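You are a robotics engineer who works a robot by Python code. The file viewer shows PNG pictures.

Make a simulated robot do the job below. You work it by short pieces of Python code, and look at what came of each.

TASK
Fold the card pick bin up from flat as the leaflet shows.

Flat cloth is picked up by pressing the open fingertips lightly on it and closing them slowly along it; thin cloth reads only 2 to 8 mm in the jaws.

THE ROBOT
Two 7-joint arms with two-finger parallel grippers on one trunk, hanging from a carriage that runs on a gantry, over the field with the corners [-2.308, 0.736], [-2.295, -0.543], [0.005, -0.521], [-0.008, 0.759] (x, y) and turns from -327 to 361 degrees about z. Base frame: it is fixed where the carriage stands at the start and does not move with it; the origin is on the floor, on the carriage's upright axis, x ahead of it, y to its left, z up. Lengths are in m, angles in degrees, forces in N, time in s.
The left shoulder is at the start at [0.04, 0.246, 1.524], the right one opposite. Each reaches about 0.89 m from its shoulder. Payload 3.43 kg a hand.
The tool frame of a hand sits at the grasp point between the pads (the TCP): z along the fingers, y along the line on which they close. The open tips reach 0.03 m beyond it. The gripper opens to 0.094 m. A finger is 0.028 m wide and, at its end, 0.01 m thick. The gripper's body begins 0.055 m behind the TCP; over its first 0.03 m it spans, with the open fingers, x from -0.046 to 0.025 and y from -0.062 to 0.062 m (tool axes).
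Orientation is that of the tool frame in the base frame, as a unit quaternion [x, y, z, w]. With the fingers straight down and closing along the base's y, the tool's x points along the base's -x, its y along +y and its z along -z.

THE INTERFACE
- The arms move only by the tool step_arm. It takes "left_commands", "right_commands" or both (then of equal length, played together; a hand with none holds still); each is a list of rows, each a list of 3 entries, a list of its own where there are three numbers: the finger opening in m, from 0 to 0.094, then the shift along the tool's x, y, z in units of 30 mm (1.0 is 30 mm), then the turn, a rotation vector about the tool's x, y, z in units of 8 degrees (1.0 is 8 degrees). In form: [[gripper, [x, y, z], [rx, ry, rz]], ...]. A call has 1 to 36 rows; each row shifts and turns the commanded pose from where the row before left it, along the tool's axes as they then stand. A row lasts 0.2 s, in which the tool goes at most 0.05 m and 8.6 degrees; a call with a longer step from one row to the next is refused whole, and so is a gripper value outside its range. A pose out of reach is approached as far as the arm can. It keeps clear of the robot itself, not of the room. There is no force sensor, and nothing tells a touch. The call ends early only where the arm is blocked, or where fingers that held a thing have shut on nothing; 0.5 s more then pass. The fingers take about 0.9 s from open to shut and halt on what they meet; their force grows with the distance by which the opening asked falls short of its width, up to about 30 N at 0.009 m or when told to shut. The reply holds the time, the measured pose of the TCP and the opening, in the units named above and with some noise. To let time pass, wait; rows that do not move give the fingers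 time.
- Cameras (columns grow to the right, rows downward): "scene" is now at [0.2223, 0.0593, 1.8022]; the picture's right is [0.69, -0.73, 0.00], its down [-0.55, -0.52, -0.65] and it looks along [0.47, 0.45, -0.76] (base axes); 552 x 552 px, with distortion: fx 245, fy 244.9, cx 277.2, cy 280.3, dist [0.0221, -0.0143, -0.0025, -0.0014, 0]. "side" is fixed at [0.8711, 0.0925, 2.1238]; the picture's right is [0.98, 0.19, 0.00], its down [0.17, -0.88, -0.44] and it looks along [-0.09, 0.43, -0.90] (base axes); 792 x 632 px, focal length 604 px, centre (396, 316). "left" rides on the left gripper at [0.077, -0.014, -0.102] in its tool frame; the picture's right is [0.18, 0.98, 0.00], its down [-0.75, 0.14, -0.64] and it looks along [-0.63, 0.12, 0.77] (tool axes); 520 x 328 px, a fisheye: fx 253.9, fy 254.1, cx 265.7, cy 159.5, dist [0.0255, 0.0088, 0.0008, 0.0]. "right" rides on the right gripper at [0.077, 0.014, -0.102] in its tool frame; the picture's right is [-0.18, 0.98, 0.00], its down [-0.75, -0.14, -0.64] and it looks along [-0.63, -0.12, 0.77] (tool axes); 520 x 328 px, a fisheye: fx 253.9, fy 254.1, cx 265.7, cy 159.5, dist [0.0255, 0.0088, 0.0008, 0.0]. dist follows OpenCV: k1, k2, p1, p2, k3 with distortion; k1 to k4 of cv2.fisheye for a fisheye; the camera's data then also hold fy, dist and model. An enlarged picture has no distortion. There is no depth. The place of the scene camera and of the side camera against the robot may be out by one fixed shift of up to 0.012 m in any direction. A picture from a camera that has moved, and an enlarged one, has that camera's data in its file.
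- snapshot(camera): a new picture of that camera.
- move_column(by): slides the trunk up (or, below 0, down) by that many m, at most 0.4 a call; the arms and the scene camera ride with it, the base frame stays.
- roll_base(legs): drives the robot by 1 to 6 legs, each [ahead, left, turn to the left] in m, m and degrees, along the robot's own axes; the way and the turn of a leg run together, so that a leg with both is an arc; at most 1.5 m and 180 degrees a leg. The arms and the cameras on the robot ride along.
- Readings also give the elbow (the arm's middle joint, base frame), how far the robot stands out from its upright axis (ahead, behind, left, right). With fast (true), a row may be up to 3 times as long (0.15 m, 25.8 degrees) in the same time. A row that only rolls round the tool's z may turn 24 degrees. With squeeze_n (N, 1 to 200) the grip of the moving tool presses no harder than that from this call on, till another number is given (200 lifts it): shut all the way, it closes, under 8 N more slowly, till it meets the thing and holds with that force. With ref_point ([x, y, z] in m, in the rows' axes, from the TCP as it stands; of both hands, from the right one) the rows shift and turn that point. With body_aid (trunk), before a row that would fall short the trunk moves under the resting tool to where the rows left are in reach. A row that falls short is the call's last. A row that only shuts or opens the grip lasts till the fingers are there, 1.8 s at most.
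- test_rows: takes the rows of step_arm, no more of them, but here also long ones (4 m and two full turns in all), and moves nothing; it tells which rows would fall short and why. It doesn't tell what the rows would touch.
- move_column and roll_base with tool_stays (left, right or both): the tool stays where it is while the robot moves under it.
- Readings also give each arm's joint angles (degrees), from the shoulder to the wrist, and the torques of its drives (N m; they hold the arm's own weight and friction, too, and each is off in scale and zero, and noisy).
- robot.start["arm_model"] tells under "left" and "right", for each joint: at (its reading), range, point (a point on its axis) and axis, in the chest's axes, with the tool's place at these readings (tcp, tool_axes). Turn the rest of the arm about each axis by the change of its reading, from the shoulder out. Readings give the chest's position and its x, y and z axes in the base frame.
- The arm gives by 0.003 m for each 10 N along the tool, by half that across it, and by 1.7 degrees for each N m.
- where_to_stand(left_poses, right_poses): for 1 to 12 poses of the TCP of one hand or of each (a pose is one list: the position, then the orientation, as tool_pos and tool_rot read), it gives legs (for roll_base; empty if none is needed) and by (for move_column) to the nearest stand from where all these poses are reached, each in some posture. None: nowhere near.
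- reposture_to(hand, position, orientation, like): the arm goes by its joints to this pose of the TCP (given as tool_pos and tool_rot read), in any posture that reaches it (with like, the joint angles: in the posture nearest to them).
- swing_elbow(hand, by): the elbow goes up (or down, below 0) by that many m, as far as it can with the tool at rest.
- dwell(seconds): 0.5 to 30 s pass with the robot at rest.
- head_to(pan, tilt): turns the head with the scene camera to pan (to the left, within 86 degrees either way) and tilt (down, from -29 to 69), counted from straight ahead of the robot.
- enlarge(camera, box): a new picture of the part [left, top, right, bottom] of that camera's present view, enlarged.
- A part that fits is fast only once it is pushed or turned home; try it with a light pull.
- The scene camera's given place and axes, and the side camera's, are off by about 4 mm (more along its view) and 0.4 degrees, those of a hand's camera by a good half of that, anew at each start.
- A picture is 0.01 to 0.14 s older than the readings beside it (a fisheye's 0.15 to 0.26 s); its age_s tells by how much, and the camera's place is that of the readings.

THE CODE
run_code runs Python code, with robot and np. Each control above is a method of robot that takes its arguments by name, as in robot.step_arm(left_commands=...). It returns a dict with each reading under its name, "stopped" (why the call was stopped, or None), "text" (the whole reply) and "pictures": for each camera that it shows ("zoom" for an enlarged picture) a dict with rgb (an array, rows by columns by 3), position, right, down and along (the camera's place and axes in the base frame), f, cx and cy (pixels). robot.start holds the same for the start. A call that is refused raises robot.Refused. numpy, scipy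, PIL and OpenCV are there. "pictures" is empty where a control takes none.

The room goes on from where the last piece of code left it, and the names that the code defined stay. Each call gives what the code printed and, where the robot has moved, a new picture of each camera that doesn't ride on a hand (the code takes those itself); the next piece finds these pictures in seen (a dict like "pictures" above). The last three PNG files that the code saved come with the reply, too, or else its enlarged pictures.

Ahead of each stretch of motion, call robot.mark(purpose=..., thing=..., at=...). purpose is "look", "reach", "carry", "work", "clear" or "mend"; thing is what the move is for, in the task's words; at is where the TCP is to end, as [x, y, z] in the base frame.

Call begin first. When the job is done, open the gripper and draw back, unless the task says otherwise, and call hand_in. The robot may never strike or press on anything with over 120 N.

Request:
begin()

```text
The code runs in /workdir/runs/start0.
time: 0.0
left_tool_pos: [0.2655, 0.379, 1.1927]
left_tool_rot: [0.0, 1.0, 0.0, -0.001]
left_gripper_width: 0.0939
left_joint angles: [13.6, 87.1, -27.5, 137.9, -82.7, -12.1, 138.2]
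left_joint torques: [7.29, 14.51, 6.86, 0.99, -0.13, 0.34, -0.11]
left_elbow: [0.0753, 0.584, 1.4983]
right_tool_pos: [0.3901, 0.0205, 1.1342]
right_tool_rot: [0.0, 1.0, 0.0, 0.0]
right_gripper_width: 0.0941
right_joint angles: [10.2, -6.4, -37.8, 103.2, 3.0, -115.2, 35.6]
right_joint torques: [12.06, -7.73, -0.53, 8.04, 0.09, 0.05, -0.01]
right_elbow: [0.1206, -0.19, 1.1992]
trunk travel left (down, up): [-0.677, 0.104]
robot x, y, heading: [-0.0033, -0.0008, 0.1]
stands out: [0.445, 0.094, 0.656, 0.31]
chest position: [-0.0005, 0.0001, 1.5241]
chest axes: [[1.0, 0.0, 0.0], [0.0, 1.0, 0.0], [0.0, 0.0, 1.0]]
head pan, tilt: [43.5, 49.4]
at 0 s; pictures: scene, side
```

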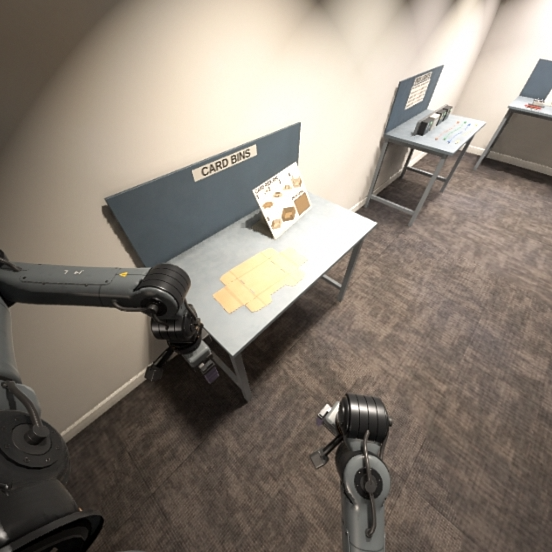

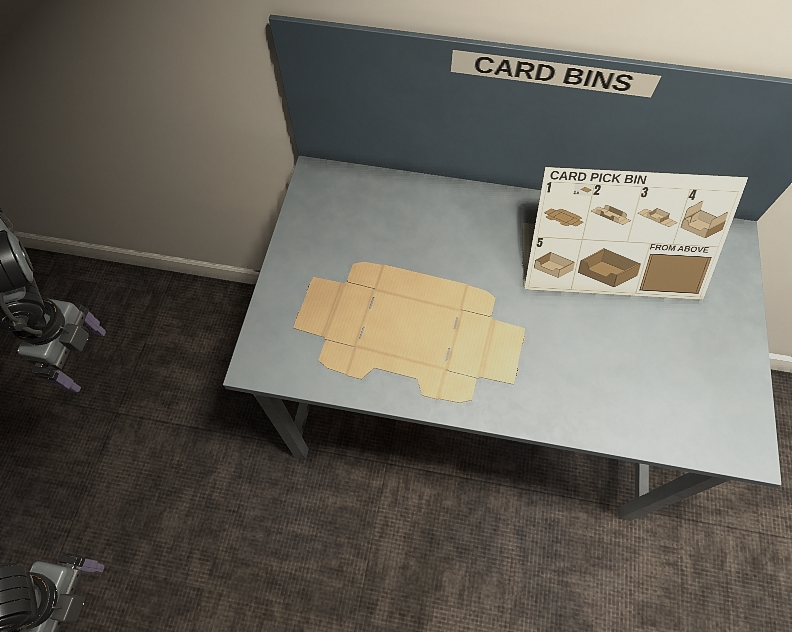

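```python
from PIL import Image
import json
def save(p,name):
    Image.fromarray(p['rgb'] if isinstance(p,dict) else p).save(name)
r=robot.enlarge(camera='side',box=[520,160,752,305]); z1=r['pictures']['zoom']; save(z1,'leaf.png'); print(z1['rgb'].shape)
r=robot.enlarge(camera='side',box=[280,245,540,420]); z2=r['pictures']['zoom']; save(z2,'blank.png')
print({k:v for k,v in z2.items() if k!='rgb'})
print({k:v for k,v in robot.start.items() if k not in('pictures','text')})
for c,p in robot.start['pictures'].items(): print(c,{k:v for k,v in p.items() if k!='rgb'})
```

```text
(632, 792, 3)
{'position': array([0.8711, 0.0925, 2.1238]), 'right': array([0.981 , 0.1941, 0.    ]), 'down': array([ 0.1744, -0.881 , -0.4399]), 'along': array([-0.0854,  0.4315, -0.8981]), 'f': 1840.0, 'cx': 353.4, 'cy': 265.7, 'age_s': 0.102}
{'stopped': None, 'time': 0.0, 'left_tool_pos': [0.2655, 0.379, 1.1927], 'left_tool_rot': [0.0, 1.0, 0.0, -0.001], 'left_gripper_width': 0.0939, 'left_joint angles': [13.6, 87.1, -27.5, 137.9, -82.7, -12.1, 138.2], 'left_joint torques': [7.29, 14.51, 6.86, 0.99, -0.13, 0.34, -0.11], 'left_elbow': [0.0753, 0.584, 1.4983], 'right_tool_pos': [0.3901, 0.0205, 1.1342], 'right_tool_rot': [0.0, 1.0, 0.0, 0.0], 'right_gripper_width': 0.0941, 'right_joint angles': [10.2, -6.4, -37.8, 103.2, 3.0, -115.2, 35.6], 'right_joint torques': [12.06, -7.73, -0.53, 8.04, 0.09, 0.05, -0.01], 'right_elbow': [0.1206, -0.19, 1.1992], 'trunk travel left (down, up)': [-0.677, 0.104], 'robot x, y, heading': [-0.0033, -0.0008, 0.1], 'stands out': [0.445, 0.094, 0.656, 0.31], 'chest position': [-0.0005, 0.0001, 1.5241], 'chest axes': [[1.0, 0.0, 0.0], [0.0, 1.0, 0.0], [0.0, 0.0, 1.0]], 'head pan, tilt': [43.5, 49.4], 'arm_model': {'left': {'at': [13.59, 87.12, -27.46, 137.93, -82.72, -12.14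, 138.17], 'range': [[-66.0, 170.0], [-23.0, 147.0], [-147.0, 147.0], [2.0, 144.0], [-84.0, 84.0], [-115.0, 115.0], [-172.0, 172.0]], 'point': [[0.04, 0.1732, 0.0], [0.04, 0.2462, 0.0], [0.0412, 0.3477, -0.0049], [0.0744, 0.5838, -0.024], [0.2787, 0.39, -0.0656], [0.2665, 0.379, -0.1421], [0.2665, 0.379, -0.1971]], 'axis': [[0.0, -1.0, 0.0], [0.972, 0.0, 0.235], [-0.0118, -0.9987, 0.0488], [-0.2399, -0.0445, -0.9698], [-0.7285, -0.652, 0.2102], [-0.6669, 0.7452, 0.0], [-0.0001, -0.0001, 1.0]], 'slides': [False, False, False, False, False, False, False], 'tcp': [0.2665, 0.379, -0.3321], 'tool_axes': [[-1.0, 0.0001, -0.0001], [0.0001, 1.0, 0.0001], [0.0001, 0.0001, -1.0]]}, 'right': {'at': [10.19, -6.38, -37.82, 103.24, 2.99, -115.16, 35.56], 'range': [[-66.0, 170.0], [-23.0, 147.0], [-147.0, 147.0], [2.0, 144.0], [-84.0, 84.0], [-115.0, 115.0], [-172.0, 172.0]], 'point': [[0.04, -0.1732, 0.0], [0.04, -0.2462, 0.0], [0.0579, -0.2349, -0.0994], [0.1235, -0.1895, -0.3249], [0.3338, -0.0211, -0.2329], [0.3914, 0.0201, -0.1996], [0.3914, 0.0201, -0.2546]], 'axis': [[0.0, -1.0, 0.0], [-0.9842, 0.0, -0.1769], [0.1758, 0.1111, -0.9781], [0.619, -0.7851, 0.0221], [0.3464, 0.2476, -0.9048], [0.5814, -0.8136, -0.0001], [0.0004, 0.0004, -1.0]], 'slides': [False, False, False, False, False, False, False], 'tcp': [0.3915, 0.0201, -0.3896], 'tool_axes': [[-1.0, 0.0001, -0.0004], [0.0001, 1.0, 0.0004], [0.0004, 0.0004, -1.0]]}}}
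scene {'position': array([0.2223, 0.0593, 1.8022]), 'right': array([ 0.6879, -0.7258,  0.    ]), 'down': array([-0.5513, -0.5225, -0.6504]), 'along': array([ 0.4721,  0.4474, -0.7596]), 'f': 245.0, 'cx': 277.2, 'cy': 280.3, 'fy': 244.9, 'dist': array([ 0.0221, -0.0143, -0.0025, -0.0014,  0.    ]), 'model': 'radial', 'age_s': 0.033}
right {'position': array([0.3153, 0.0357, 1.2378]), 'right': array([0.1846, 0.9828, 0.0016]), 'down': array([ 0.7539, -0.1427,  0.6414]), 'along': array([ 0.6306, -0.1172, -0.7673]), 'f': 253.9, 'cx': 265.7, 'cy': 159.5, 'fy': 254.1, 'dist': array([0.0255, 0.0088, 0.0008, 0.    ]), 'model': 'fisheye', 'age_s': 0.182}
left {'position': array([0.1888, 0.3633, 1.2925]), 'right': array([-0.1832,  0.9831, -0.001 ]), 'down': array([0.7532, 0.141 , 0.6426]), 'along': array([ 0.6318,  0.1169, -0.7662]), 'f': 253.9, 'cx': 265.7, 'cy': 159.5, 'fy': 254.1, 'dist': array([0.0255, 0.0088, 0.0008, 0.    ]), 'model': 'fisheye', 'age_s': 0.217}
side {'position': array([0.8711, 0.0925, 2.1238]), 'right': array([0.981 , 0.1941, 0.    ]), 'down': array([ 0.1744, -0.881 , -0.4399]), 'along': array([-0.0854,  0.4315, -0.8981]), 'f': 604.1, 'cx': 396.0, 'cy': 316.0, 'age_s': 0.102}
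at 0 s; pictures: leaf.png, blank.png
```

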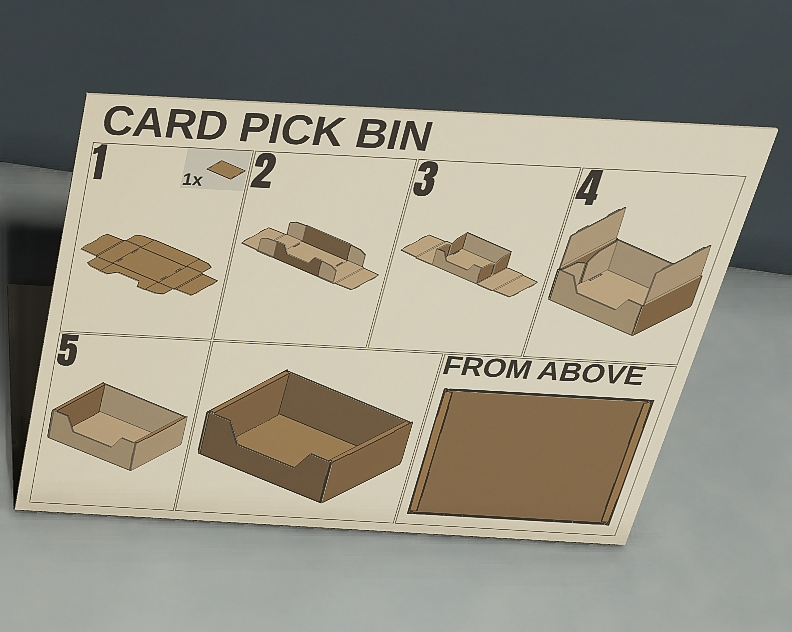

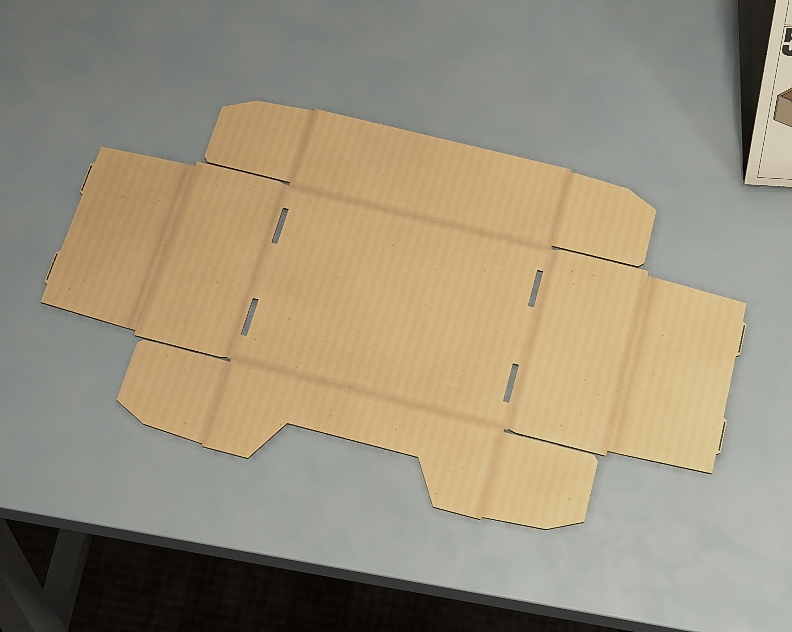

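```python
r=robot.enlarge(camera='side',box=[580,180,680,245]); save(r['pictures']['zoom'],'l1.png')
r=robot.enlarge(camera='side',box=[665,185,740,245]); save(r['pictures']['zoom'],'l2.png')
r=robot.enlarge(camera='side',box=[525,230,650,300]); save(r['pictures']['zoom'],'l3.png')
```

```text
at 0 s; pictures: l1.png, l2.png, l3.png
```

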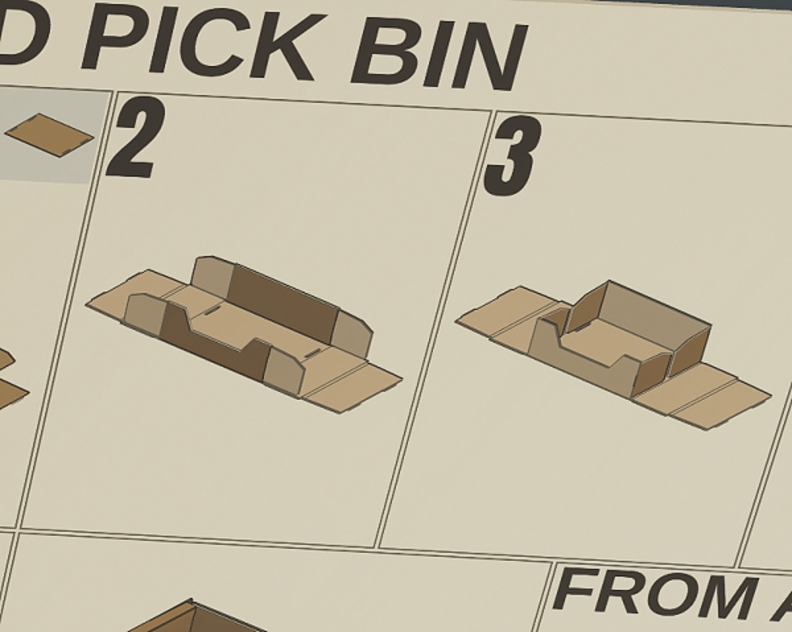

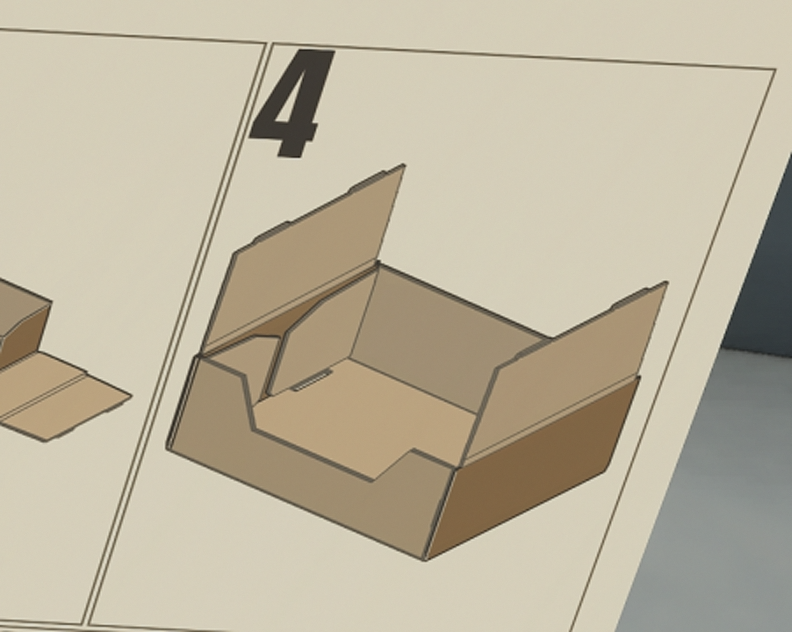

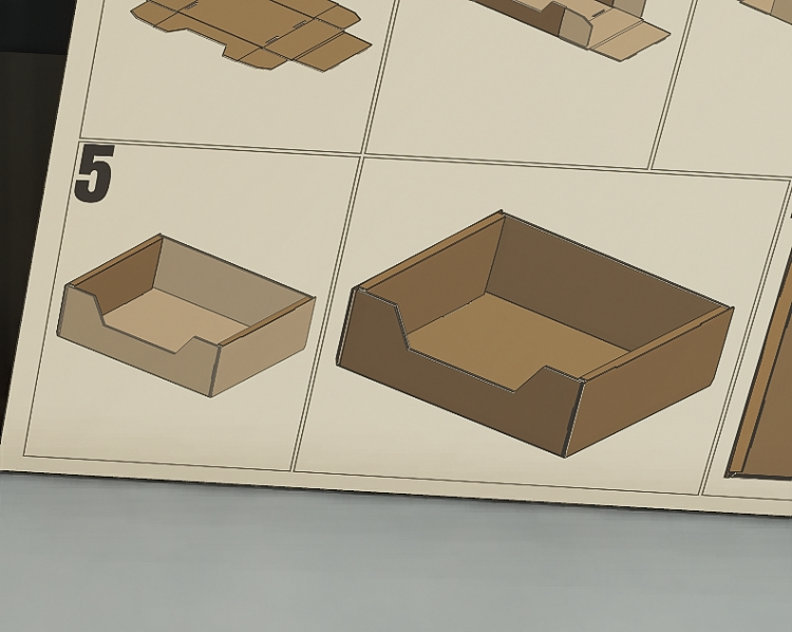

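```python
r=robot.enlarge(camera='scene',box=[200,225,315,340]); zs=r['pictures']['zoom']; save(zs,'s1.png'); print({k:v for k,v in zs.items() if k!='rgb'},zs['rgb'].shape)
r=robot.enlarge(camera='side',box=[285,255,417,385]); za=r['pictures']['zoom']; save(za,'s2.png');print({k:v for k,v in za.items() if k!='rgb'},za['rgb'].shape)
r=robot.enlarge(camera='side',box=[405,277,537,407]); zb=r['pictures']['zoom']; save(zb,'s3.png');print({k:v for k,v in zb.items() if k!='rgb'},zb['rgb'].shape)
```

```text
{'position': array([0.2223, 0.0593, 1.8022]), 'right': array([ 0.6879, -0.7258,  0.    ]), 'down': array([-0.5513, -0.5225, -0.6504]), 'along': array([ 0.4721,  0.4474, -0.7596]), 'f': 1176.7, 'cx': 369.7, 'cy': 264.8, 'age_s': 0.033} (552, 552, 3)
{'position': array([0.8711, 0.0925, 2.1238]), 'right': array([0.981 , 0.1941, 0.    ]), 'down': array([ 0.1744, -0.881 , -0.4399]), 'along': array([-0.0854,  0.4315, -0.8981]), 'f': 2936.6, 'cx': 614.8, 'cy': 296.6, 'age_s': 0.102} (632, 792, 3)
{'position': array([0.8711, 0.0925, 2.1238]), 'right': array([0.981 , 0.1941, 0.    ]), 'down': array([ 0.1744, -0.881 , -0.4399]), 'along': array([-0.0854,  0.4315, -0.8981]), 'f': 2936.6, 'cx': 31.4, 'cy': 189.6, 'age_s': 0.102} (632, 792, 3)
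at 0 s; pictures: s1.png, s2.png, s3.png
```

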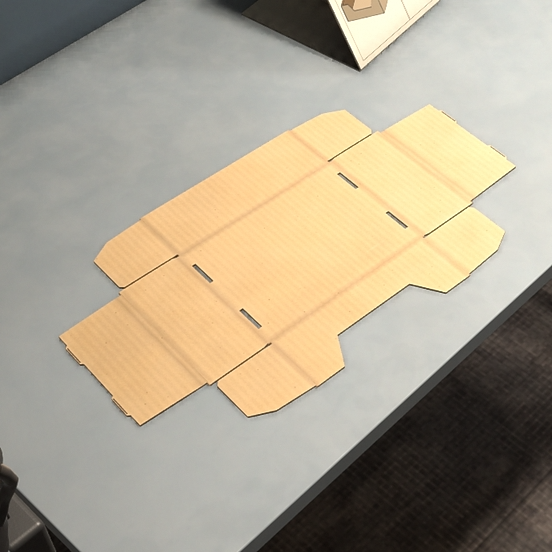

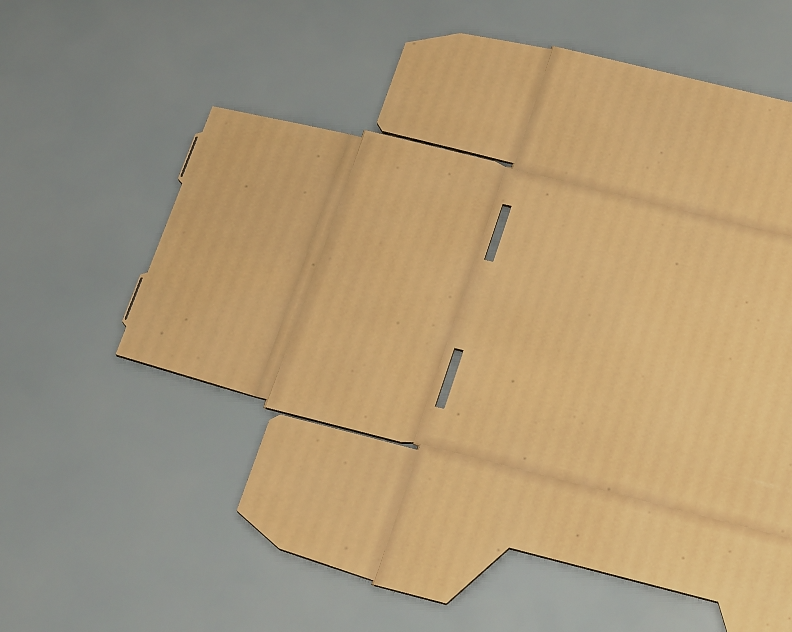

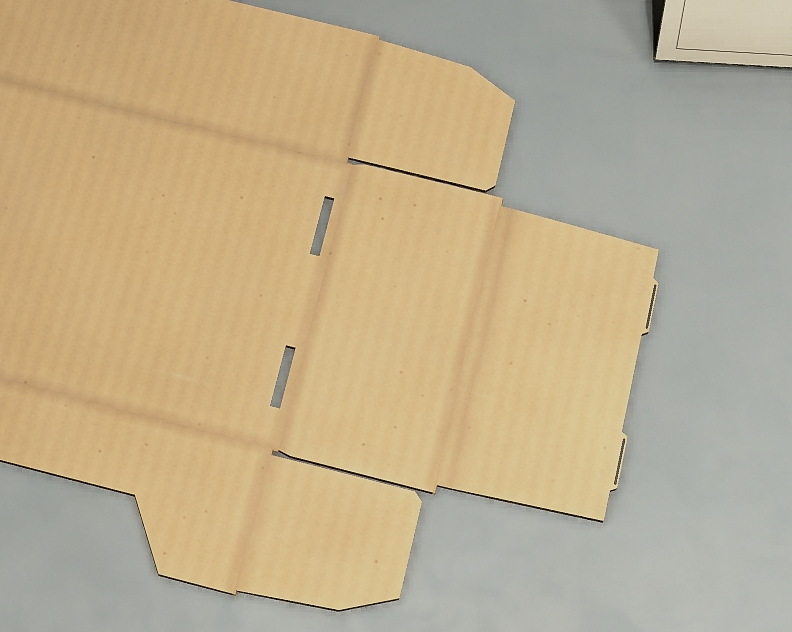

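```python
import cv2
from scipy.spatial.transform import Rotation as R
np.set_printoptions(precision=4,suppress=True,linewidth=160)
def ray(p,u,v):
    x=(u-p['cx'])/p['f']; y=(v-p['cy'])/p.get('fy',p['f'])
    if 'dist' in p:
        K=np.array([[p['f'],0,p['cx']],[0,p.get('fy',p['f']),p['cy']],[0,0,1.]])
        pt=np.array([[[u,v]]],float)
        if p['model']=='fisheye': x,y=cv2.fisheye.undistortPoints(pt,K,np.array(p['dist'],float))[0,0]
        else: x,y=cv2.undistortPoints(pt,K,np.array(p['dist'],float))[0,0]
    d=np.array(p['along'])+x*np.array(p['right'])+y*np.array(p['down'])
    return np.array(p['position']),d/np.linalg.norm(d)
def proj(p,X):
    X=np.atleast_2d(X)-p['position']
    c=np.stack([X@p['right'],X@p['down'],X@p['along']],1)
    K=np.array([[p['f'],0,p['cx']],[0,p.get('fy',p['f']),p['cy']],[0,0,1.]])
    if 'dist' in p:
        if p['model']=='fisheye':
            return cv2.fisheye.projectPoints(c[None].astype(float),np.zeros(3),np.zeros(3),K,np.array(p['dist'],float))[0][0]
        return cv2.projectPoints(c.astype(float),np.zeros(3),np.zeros(3),K,np.array(p['dist'],float))[0][:,0]
    return np.stack([K[0,0]*c[:,0]/c[:,2]+K[0,2],K[1,1]*c[:,1]/c[:,2]+K[1,2]],1)
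def tri(*rays):
    A=np.zeros((3,3));b=np.zeros(3)
    for o,d in rays:
        M=np.eye(3)-np.outer(d,d);A+=M;b+=M@o
    X=np.linalg.solve(A,b)
    return X,[np.linalg.norm(np.cross(X-o,d)) for o,d in rays]
def onz(p,u,v,z):
    o,d=ray(p,u,v); return o+d*(z-o[2])/d[2]
pairs={'Lin_back':((59,337),za,(213,107)),'Lin_front':((140,425),za,(116.5,354.5)),
'Lslot_b':((202.5,272.5),za,(498,233)),'Lslot_f':((250.5,317.5),za,(449,378)),
'Rslot_b':((347.5,180),zb,(322,226)),'Rslot_f':((396.5,219),zb,(283,376.5)),
'Rin_back':((430,104.5),zb,(658,249)),'Rin_front':((515.5,167),zb,(603.5,520.5)),
'notchL':((338,334),za,(509.5,548)),'notchR':((409,284),zb,(135,494)),
'topL':((344,367),za,(446.5,602.5)),'topR':((446,292),zb,(159,574)),
'earFL1':((248,416),za,(237.5,511)),'earFL2':((277,410),za,(280,548.5)),
'earBL1':((94,261),za,(406,42)),'earBL2':((107,241),za,(460,33)),
'earBR1':((345,110),zb,(515,100)),'earBR2':((324,112),zb,(471,66)),
'earFR1':((505,232),zb,(399,598)),'earFR2':((497,250),zb,(339,610)),
'Lout_f':((210,385),za,(265,407)),'Rout_f':((472,203),zb,(435,492))}
PT={}
for k,(a,z,b) in pairs.items():
    X,e=tri(ray(zs,*a),ray(z,*b)); PT[k]=X; print(k,X,np.round(e,4))
```

```text
Lin_back [0.5296 0.7767 0.8477] [0.0061 0.0061]
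Lin_front [0.519  0.6355 0.8474] [0.0062 0.0062]
Lslot_b [0.685  0.7342 0.8497] [0.0063 0.0063]
Lslot_f [0.6788 0.6532 0.8498] [0.006 0.006]
Rslot_b [0.8891 0.7192 0.8494] [0.0059 0.0059]
Rslot_f [0.8831 0.6382 0.8493] [0.0059 0.0059]
Rin_back [1.0492 0.7374 0.8491] [0.0049 0.0049]
Rin_front [1.0392 0.5967 0.8464] [0.0052 0.0052]
notchL [0.7256 0.574  0.8493] [0.0058 0.0058]
notchR [0.8255 0.5678 0.8466] [0.0054 0.0054]
topL [0.7024 0.5432 0.8455] [0.0055 0.0055]
topR [0.8432 0.5316 0.8479] [0.0056 0.0056]
earFL1 [0.5965 0.5681 0.8479] [0.006 0.006]
earFL2 [0.6207 0.5536 0.8472] [0.0056 0.0056]
earBL1 [0.6163 0.8312 0.8492] [0.0058 0.0058]
earBL2 [0.6423 0.8403 0.8525] [0.0064 0.0064]
earBR1 [0.9719 0.8048 0.8487] [0.0051 0.0051]
earBR2 [0.9479 0.8163 0.8541] [0.005 0.005]
earFR1 [0.9522 0.5414 0.8469] [0.0051 0.0051]
earFR2 [0.9263 0.531  0.8464] [0.0054 0.0054]
Lout_f [0.5958 0.6224 0.8469] [0.0058 0.0058]
Rout_f [0.9612 0.5958 0.8462] [0.0055 0.0055]
at 0 s; pictures: none, as the robot has not moved
```

```python
side0=robot.start['pictures']['side']; scene0=robot.start['pictures']['scene']
Z=0.849
for n,(u,v) in {'FL':(224,385),'BL':(298,156),'FR':(781,484),'BR':(758,221),'leafL':(526,289),'leafR':(703,299),'leafback':(523,225)}.items(): print(n,onz(side0,u,v,0.846))
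print('board top L',tri(ray(side0,270,15),ray(scene0,105,198)))
print('wall',onz(side0,10,247,0),onz(side0,250,281,0))
sl=[onz(za,498,233,Z),onz(za,449,378,Z),onz(zb,322,226,Z),onz(zb,283,376.5,Z)]
C0=np.mean(sl,0); ex=(sl[2]+sl[3]-sl[0]-sl[1]); ex/=np.linalg.norm(ex); ey=np.cross([0,0,1],ex)
print(C0,np.degrees(np.arctan2(ex[1],ex[0])))
def rect(p,C,ex,ey,w,h,s):
    us,vs=np.meshgrid(np.arange(int(w*s)),np.arange(int(h*s)))
    X=C+((us/s-w/2)[...,None]*ex)+((h/2-vs/s)[...,None]*ey)
    q=proj(p,X.reshape(-1,3)).reshape(us.shape+(2,)).astype(np.float32)
    return cv2.remap(p['rgb'],q[...,0],q[...,1],cv2.INTER_CUBIC)
def loc(p,u,v,z=Z):
    X=onz(p,u,v,z)-C0; return np.round(np.array([X@ex,X@ey])*1000,1)
for n,p,uv in [('Lin_b',za,(213,107)),('Lin_f',za,(116.5,354.5)),('tab',za,(196,134)),('tab',za,(178.5,178)),('tab',za,(141,275)),('tab',za,(123,321)),('Lout_b',za,(365,130)),('Lin root b',za,(362,137)),('Lout_f',za,(265,407)),('cornerB',za,(513,165)),('cornerF',za,(418,447)),('backtop',za,(553,46)),('eartop',za,(551,49)),('ear',za,(460,33)),('ear',za,(406,42)),('ear',za,(377,123)),('ear',za,(382,131)),('slot',za,(503,205)),('slot',za,(511.5,206)),('slot',za,(484,260)),('slot',za,(493,262)),('fronttop',za,(372,585)),('topL',za,(446.5,602.5)),('notch',za,(509.5,548)),('earF',za,(237.5,511)),('earF',za,(280,548.5)),('earF',za,(269,421)),('earF',za,(279,415)),
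 ('Rin_b',zb,(658,249)),('Rin_f',zb,(603.5,520.5)),('Rout_b',zb,(502,198)),('Rout_f',zb,(435,492)),('cB',zb,(348,161)),('cF',zb,(273,453)),('backtop',zb,(380,36)),('fronttop',zb,(235,594)),('notch',zb,(135,494)),('topR',zb,(159,574)),('tab',zb,(658,283)),('tab',zb,(648,333))]:
    print(n,loc(p,*uv))
im=rect(z2,C0,ex,ey,0.58,0.34,2000); save(im,'rect.png')
dn=[0,1,0,0]
print(robot.where_to_stand(left_poses=[[0.68,0.69,0.88]+dn],right_poses=[[0.89,0.68,0.88]+dn]))
print(robot.where_to_stand(right_poses=[[0.78,0.68,0.88]+dn]))
```

```text
FL [0.4065 0.4639 0.846 ]
BL [0.3958 1.1279 0.846 ]
FR [1.6078 0.4809 0.846 ]
BR [1.6034 1.1505 0.846 ]
leafL [1.0426 0.8382 0.846 ]
leafR [1.46   0.8931 0.846 ]
leafback [1.0164 1.0219 0.846 ]
board top L (array([0.3949, 1.1385, 1.2741]), [np.float64(0.005182581818220606), np.float64(0.005182581818220511)])
wall [-0.9629  1.1148  0.    ] [0.0616 1.1528 0.    ]
[0.7858 0.6801 0.849 ] -4.2027743444077705
Lin_b [-259.    70.6]
Lin_f [-259.4  -70.9]
tab [-262.1   53.7]
tab [-262.3   27.9]
tab [-262.3  -27.5]
tab [-262.4  -53.2]
Lout_b [-181.8   78.2]
Lin root b [-182.1   74. ]
Lout_f [-182.2  -78.1]
cornerB [-105.3   78.7]
cornerF [-106.1  -78.5]
backtop [-105.   149.7]
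eartop [-105.5  147.7]
ear [-152.5  144.5]
ear [-177.2  132.2]
ear [-177.3   83.6]
ear [-173.5   79.9]
slot [-103.8   55.9]
slot [-99.6  56.5]
slot [-104.2   24.4]
slot [-99.7  24.6]
fronttop [-106.2 -150.3]
topL [ -70.6 -149.4]
notch [ -50.2 -115.9]
earF [-177.8 -131.9]
earF [-152.8 -144.4]
earF [-178.1  -84.5]
earF [-174.5  -80.3]
Rin_b [259.9  71.3]
Rin_f [259.9 -70.9]
Rout_b [182.6  78.2]
Rout_f [182.6 -77.9]
cB [106.5  78. ]
cF [106.3 -79. ]
backtop [106.6 149.9]
fronttop [ 105.4 -149.9]
notch [  49.7 -115.4]
topR [  69.9 -149.8]
tab [263.1  53.7]
tab [263.   26.8]
{'stopped': None, 'text': 'legs: None\nby: None', 'legs': None, 'by': None, 'pictures': {}}
{'stopped': None, 'text': 'legs: [[-0.0066, 0.6749, 0.0], [0.0, 0.0, 60.0]]\nby: -0.4', 'legs': [[-0.0066, 0.6749, 0.0], [0.0, 0.0, 60.0]], 'by': -0.4, 'pictures': {}}
at 0 s; pictures: scene, side, rect.png
```

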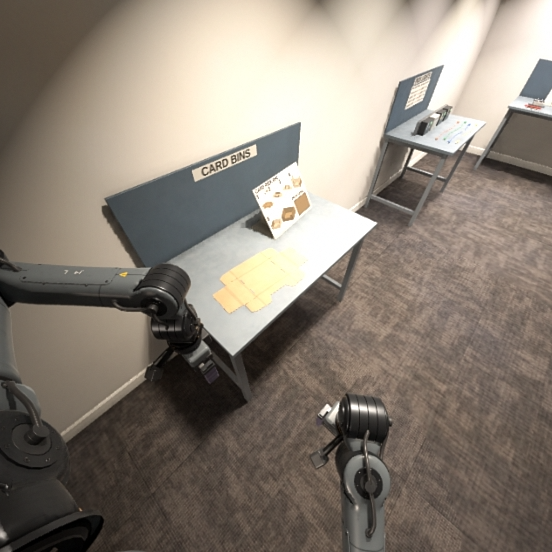

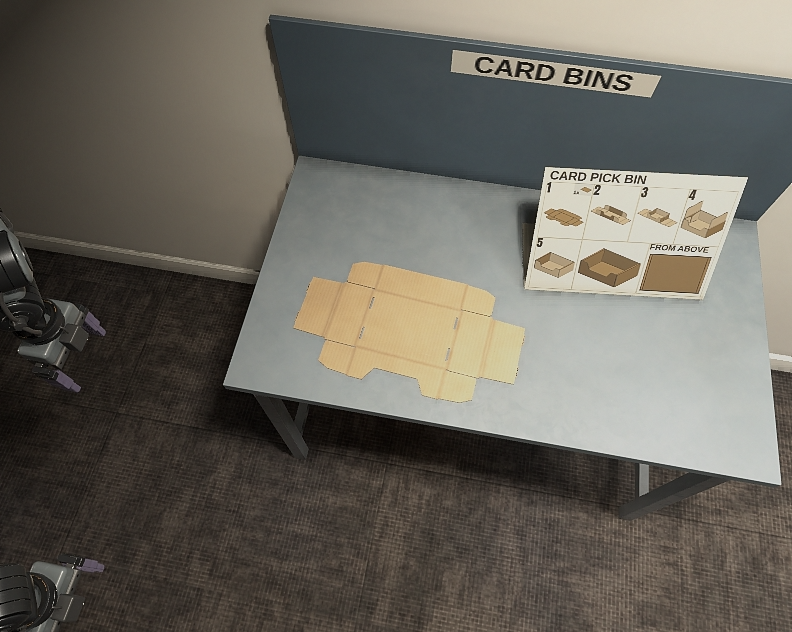

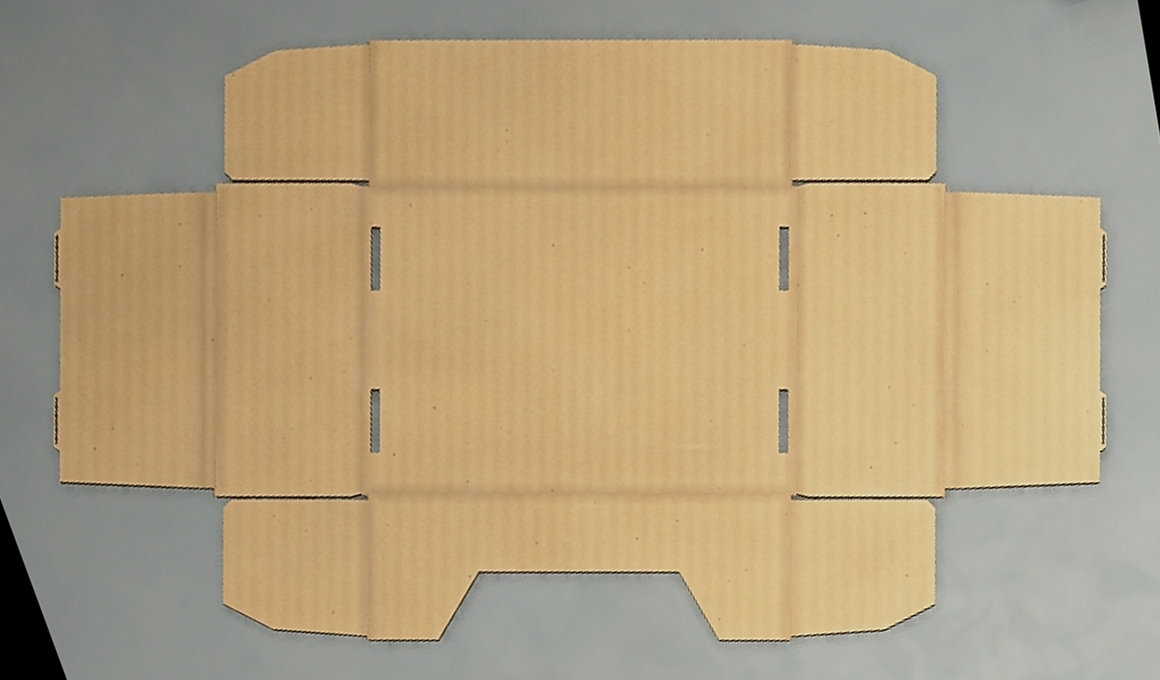

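```python
r=robot.enlarge(camera='side',box=[0,285,132,405]); zg=r['pictures']['zoom']; save(zg,'g1.png')
r=robot.enlarge(camera='scene',box=[135,305,230,400]); zg2=r['pictures']['zoom']; save(zg2,'g2.png')
a=robot.snapshot(camera='left')['pictures']['left']; b=robot.snapshot(camera='right')['pictures']['right']
save(cv2.resize(np.vstack([a['rgb'],b['rgb']]),None,fx=2,fy=2,interpolation=cv2.INTER_CUBIC),'g3.png')
```

```text
at 0 s; pictures: g1.png, g2.png, g3.png
```

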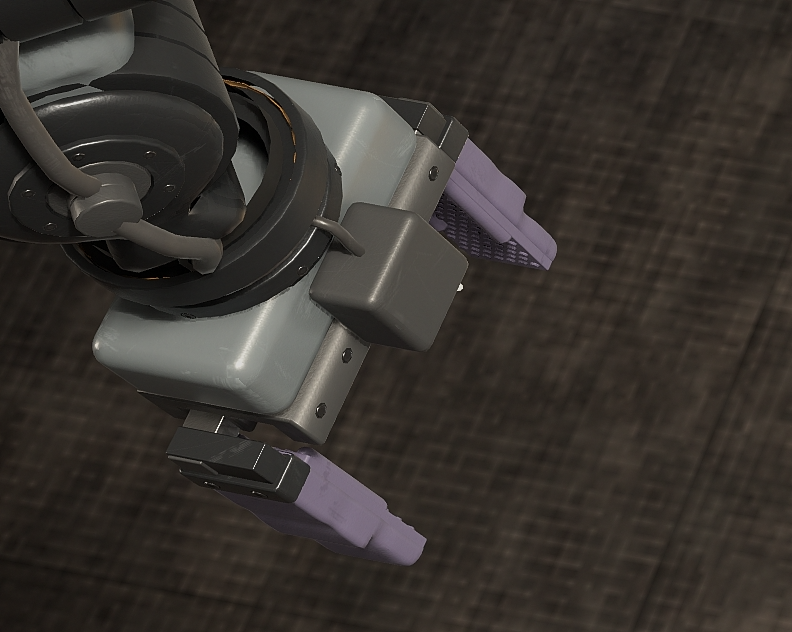

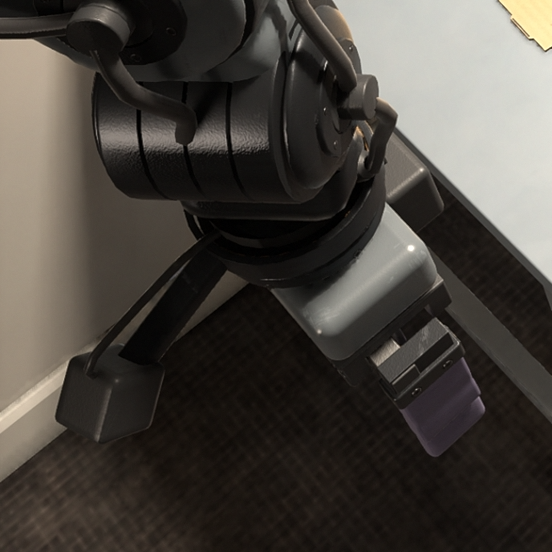

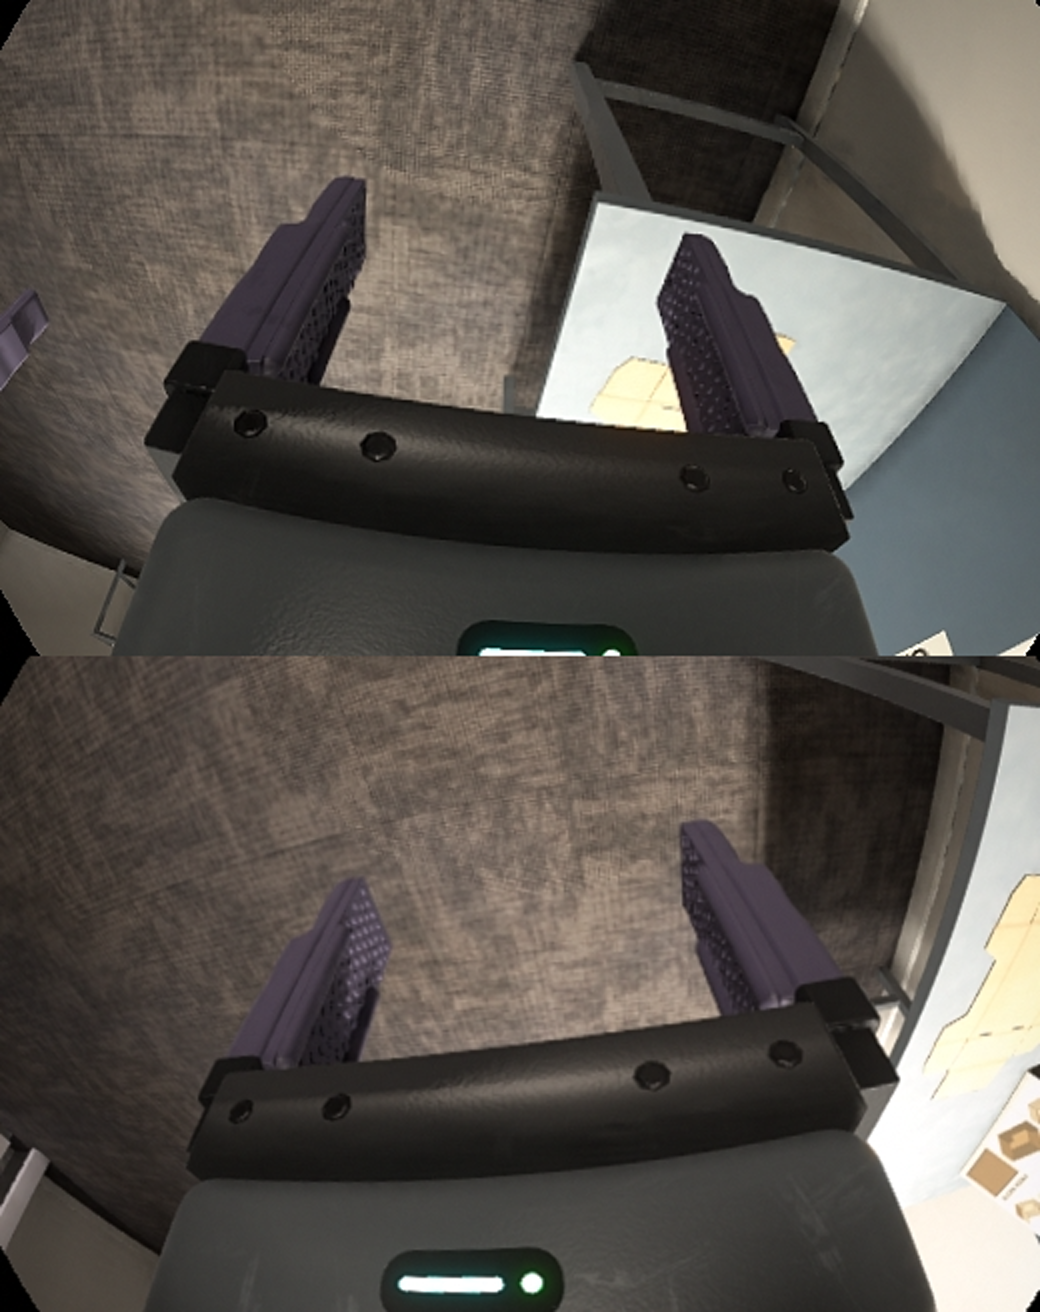

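```python
def zoom(cam,box,name=None):
    p=robot.enlarge(camera=cam,box=[int(round(x)) for x in box])['pictures']['zoom']
    if name: save(p,name)
    return p
def up(p,k=2): return cv2.resize(p['rgb'] if isinstance(p,dict) else p,None,fx=k,fy=k,interpolation=cv2.INTER_CUBIC)
hl0,hr0=a,b
h1=zoom('left',[280,90,430,225]); h2=zoom('right',[400,90,520,235]); h3=zoom('left',[70,80,220,200])
for i,h in enumerate((h1,h2,h3)):
    save(up(h),f'h{i}.png'); print({k:v for k,v in h.items() if k!='rgb'},h['rgb'].shape)
```

```text
{'position': array([0.1888, 0.3633, 1.2925]), 'right': array([-0.1832,  0.9831, -0.001 ]), 'down': array([0.7532, 0.141 , 0.6426]), 'along': array([ 0.6318,  0.1169, -0.7662]), 'f': 735.1, 'cx': -41.8, 'cy': 267.1, 'age_s': 0.217} (520, 520, 3)
{'position': array([0.3153, 0.0357, 1.2378]), 'right': array([0.1846, 0.9828, 0.0016]), 'down': array([ 0.7539, -0.1427,  0.6414]), 'along': array([ 0.6306, -0.1172, -0.7673]), 'f': 551.9, 'cx': -319.7, 'cy': 249.1, 'age_s': 0.182} (520, 520, 3)
{'position': array([0.1888, 0.3633, 1.2925]), 'right': array([-0.1832,  0.9831, -0.001 ]), 'down': array([0.7532, 0.141 , 0.6426]), 'along': array([ 0.6318,  0.1169, -0.7662]), 'f': 649.8, 'cx': 638.2, 'cy': 325.1, 'age_s': 0.217} (520, 520, 3)
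at 0 s; pictures: h0.png, h1.png, h2.png
```

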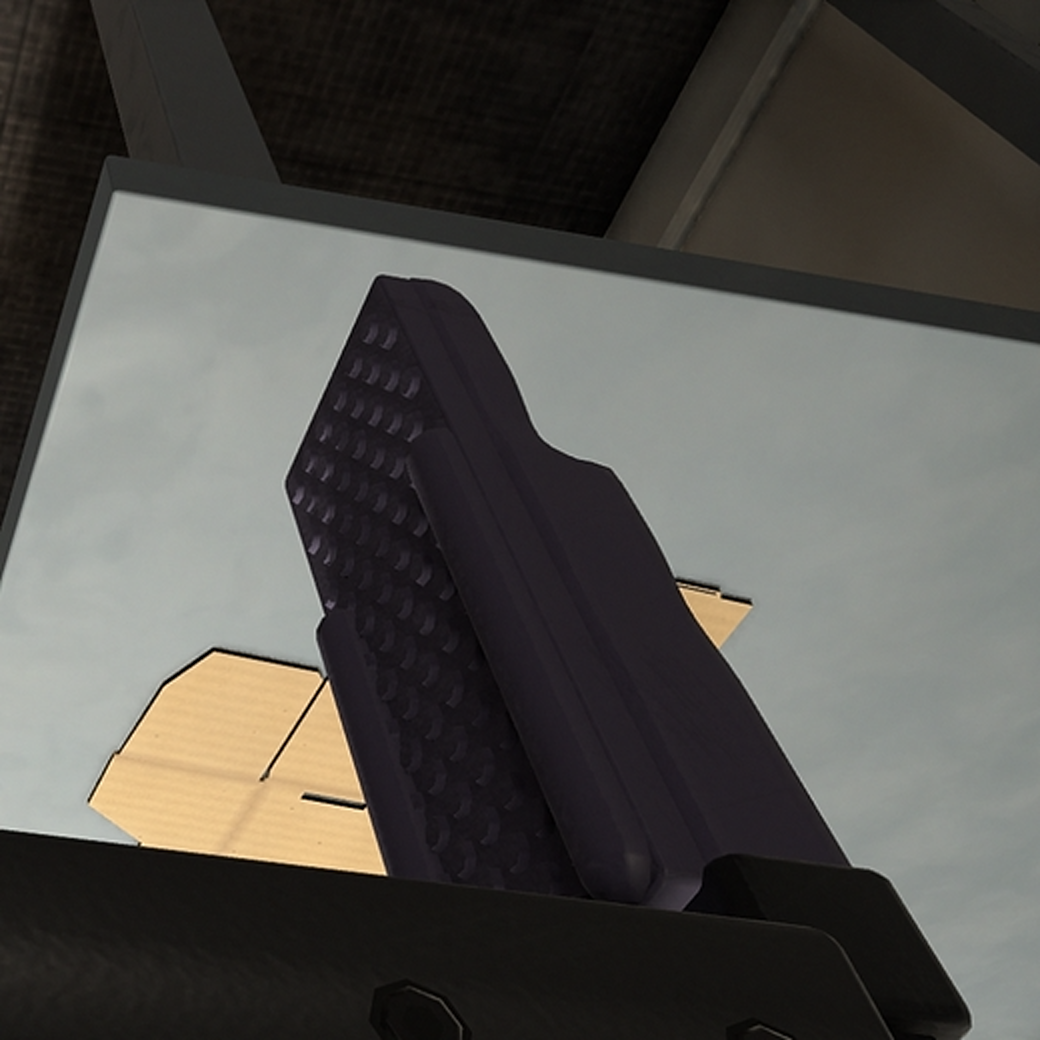

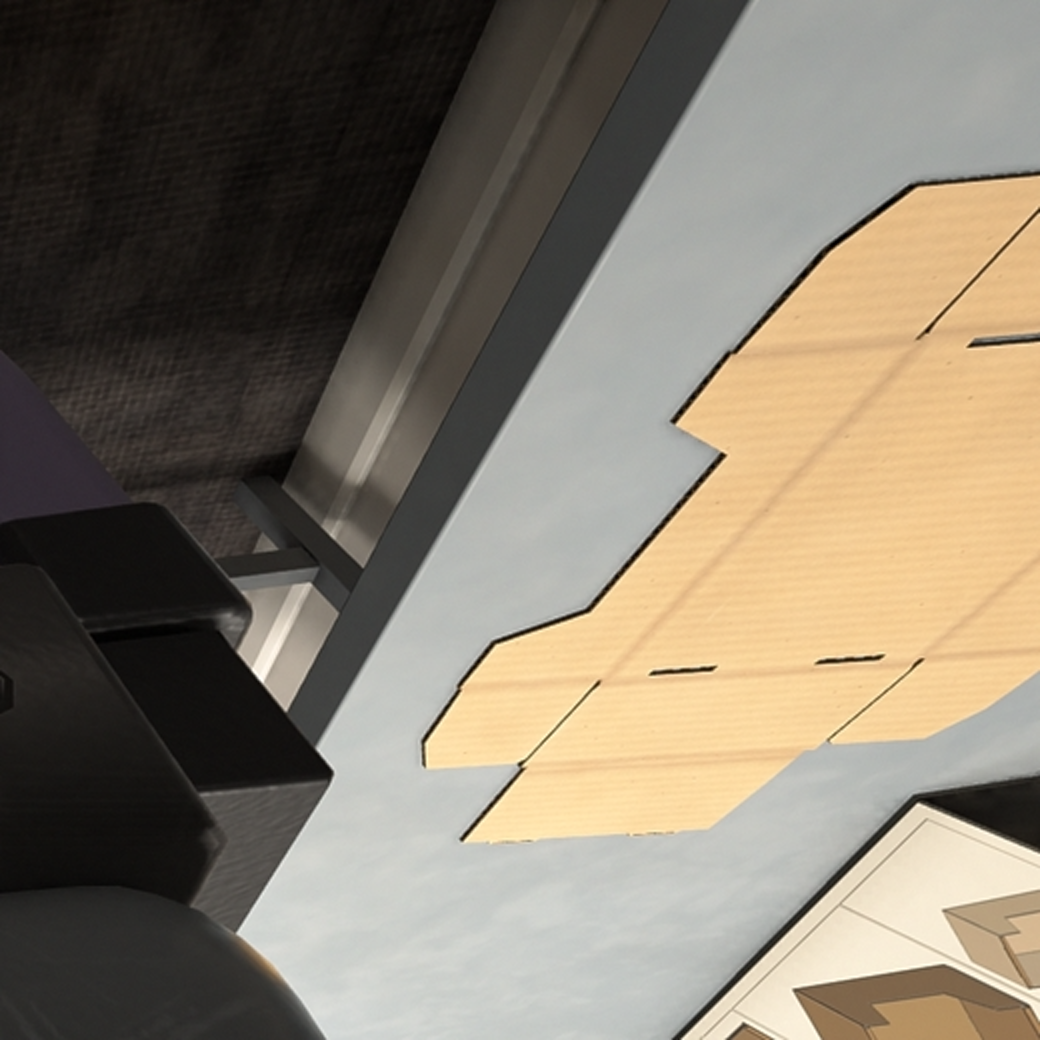

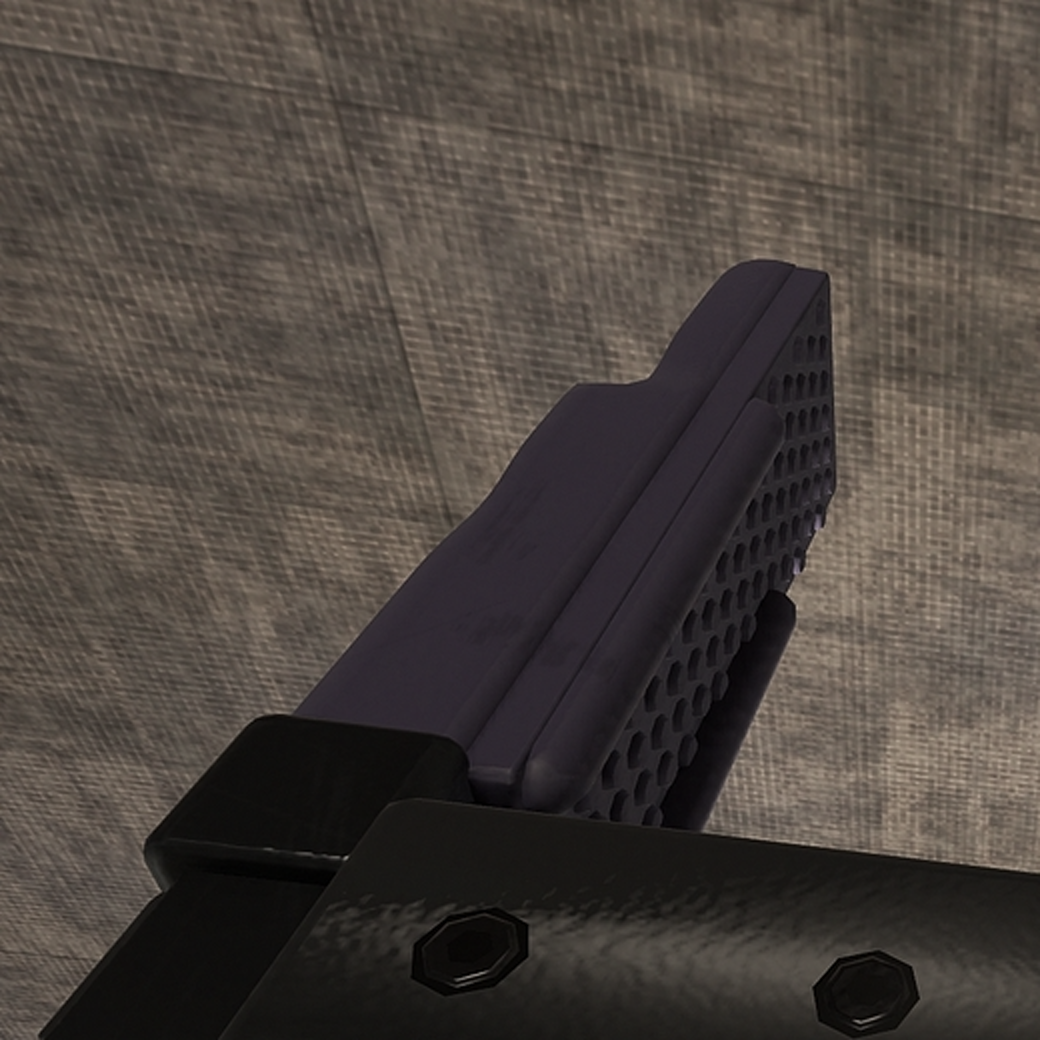

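```python
from scipy.optimize import least_squares
st=robot.start
pL=np.array(st['left_tool_pos']); RL=R.from_quat(st['left_tool_rot'])
def ontoolx(p,u,v,x=0.014):
    o,d=ray(p,u,v); o=RL.inv().apply(o-pL); d=RL.inv().apply(d); return (o+d*(x-o[0])/d[0])*1000
print('cam in tool',RL.inv().apply(h1['position']-pL))
for uv in [(380,277),(415,279),(450,287),(470,305),(540,440),(610,468),(675,590),(850,865),(440,430),(415,445),(650,880)]: print(uv,ontoolx(h1,uv[0]/2,uv[1]/2))
print(ontoolx(h1,286/2,485/2,-0.014))
for uv in [(828,272),(795,266),(735,265),(645,380),(577,385),(300,712),(755,398),(782,415),(520,780)]: print(uv,ontoolx(h3,uv[0]/2,uv[1]/2))
print(ontoolx(h3,834/2,492/2,-0.014))
H={'earFL1':((214,652),(916,187)),'earFL2':((163,689),(828,251)),'topL':((91,801),(676,423)),'cF':((264,779),(922,338))}
for k,(x,y) in H.items(): print(k,tri(ray(h1,x[0]/2,x[1]/2),ray(h2,y[0]/2,y[1]/2)),PT.get(k))
print('corner',tri(ray(h1,113/2,191/2),ray(side0,224,385)))
# fingertip in side camera
for y in (-0.047,0.047):
  for x in (-0.014,0.014): print(x,y,proj(zg,pL+RL.apply([x,y,0.03])),proj(zg2,pL+RL.apply([x,y*57/47,0.03])))
# lamp
X,e=tri(ray(zg,430,350),ray(zg2,444,212)); print('lamp',RL.inv().apply(X-pL),e)
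```

```text
cam in tool [ 0.0769 -0.0157 -0.0996]
(380, 277) [14.     41.28   24.7364]
(415, 279) [14.     45.0795 25.5582]
(450, 287) [14.     48.5689 25.139 ]
(470, 305) [14.     49.7281 22.1586]
(540, 440) [14.     49.3573  0.3564]
(610, 468) [14.     54.7153 -2.2307]
(675, 590) [ 14.      54.0924 -17.4726]
(850, 865) [ 14.      55.1495 -42.7331]
(440, 430) [14.     40.1415 -0.5468]
(415, 445) [14.     37.167  -3.3699]
(650, 880) [ 14.      40.3595 -45.9052]
[-14.      42.4068  27.5925]
(828, 272) [ 14.     -50.3715  25.6863]
(795, 266) [ 14.     -53.6502  25.7634]
(735, 265) [ 14.     -58.9147  23.7893]
(645, 380) [ 14.     -59.0453   0.1679]
(577, 385) [ 14.     -63.6444  -2.2624]
(300, 712) [ 14.     -63.6513 -42.4734]
(755, 398) [ 14.     -49.8887   0.0865]
(782, 415) [ 14.     -47.0545  -1.9058]
(520, 780) [ 14.     -49.7488 -45.6408]
[-14.     -51.0454  27.1686]
earFL1 (array([0.5886, 0.563 , 0.8564]), [np.float64(0.00014041110867136038), np.float64(0.00014041110867147582)]) [0.5965 0.5681 0.8479]
earFL2 (array([0.6122, 0.548 , 0.857 ]), [np.float64(0.0004841416509583626), np.float64(0.00048414165095845803)]) [0.6207 0.5536 0.8472]
topL (array([0.6924, 0.5381, 0.8552]), [np.float64(0.0006283136135789121), np.float64(0.0006283136135784575)]) [0.7024 0.5432 0.8455]
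cF (array([0.6625, 0.6105, 0.8559]), [np.float64(0.0007188682827488621), np.float64(0.000718868282748756)]) None
corner (array([0.4031, 0.4685, 0.8367]), [np.float64(0.0018939218465157503), np.float64(0.00189392184651566)])
-0.014 -0.047 [[415.4448 503.0518]] [[480.8308 415.2847]]
0.014 -0.047 [[333.5567 486.955 ]] [[428.9535 462.8976]]
-0.014 0.047 [[534.3805 240.9117]] [[333.2738 248.7329]]
0.014 0.047 [[455.3634 226.0098]] [[282.4281 289.4044]]
lamp [-0.0485 -0.0182 -0.0562] [np.float64(0.004260391633155711), np.float64(0.004260391633155752)]
at 0 s; pictures: none, as the robot has not moved
```

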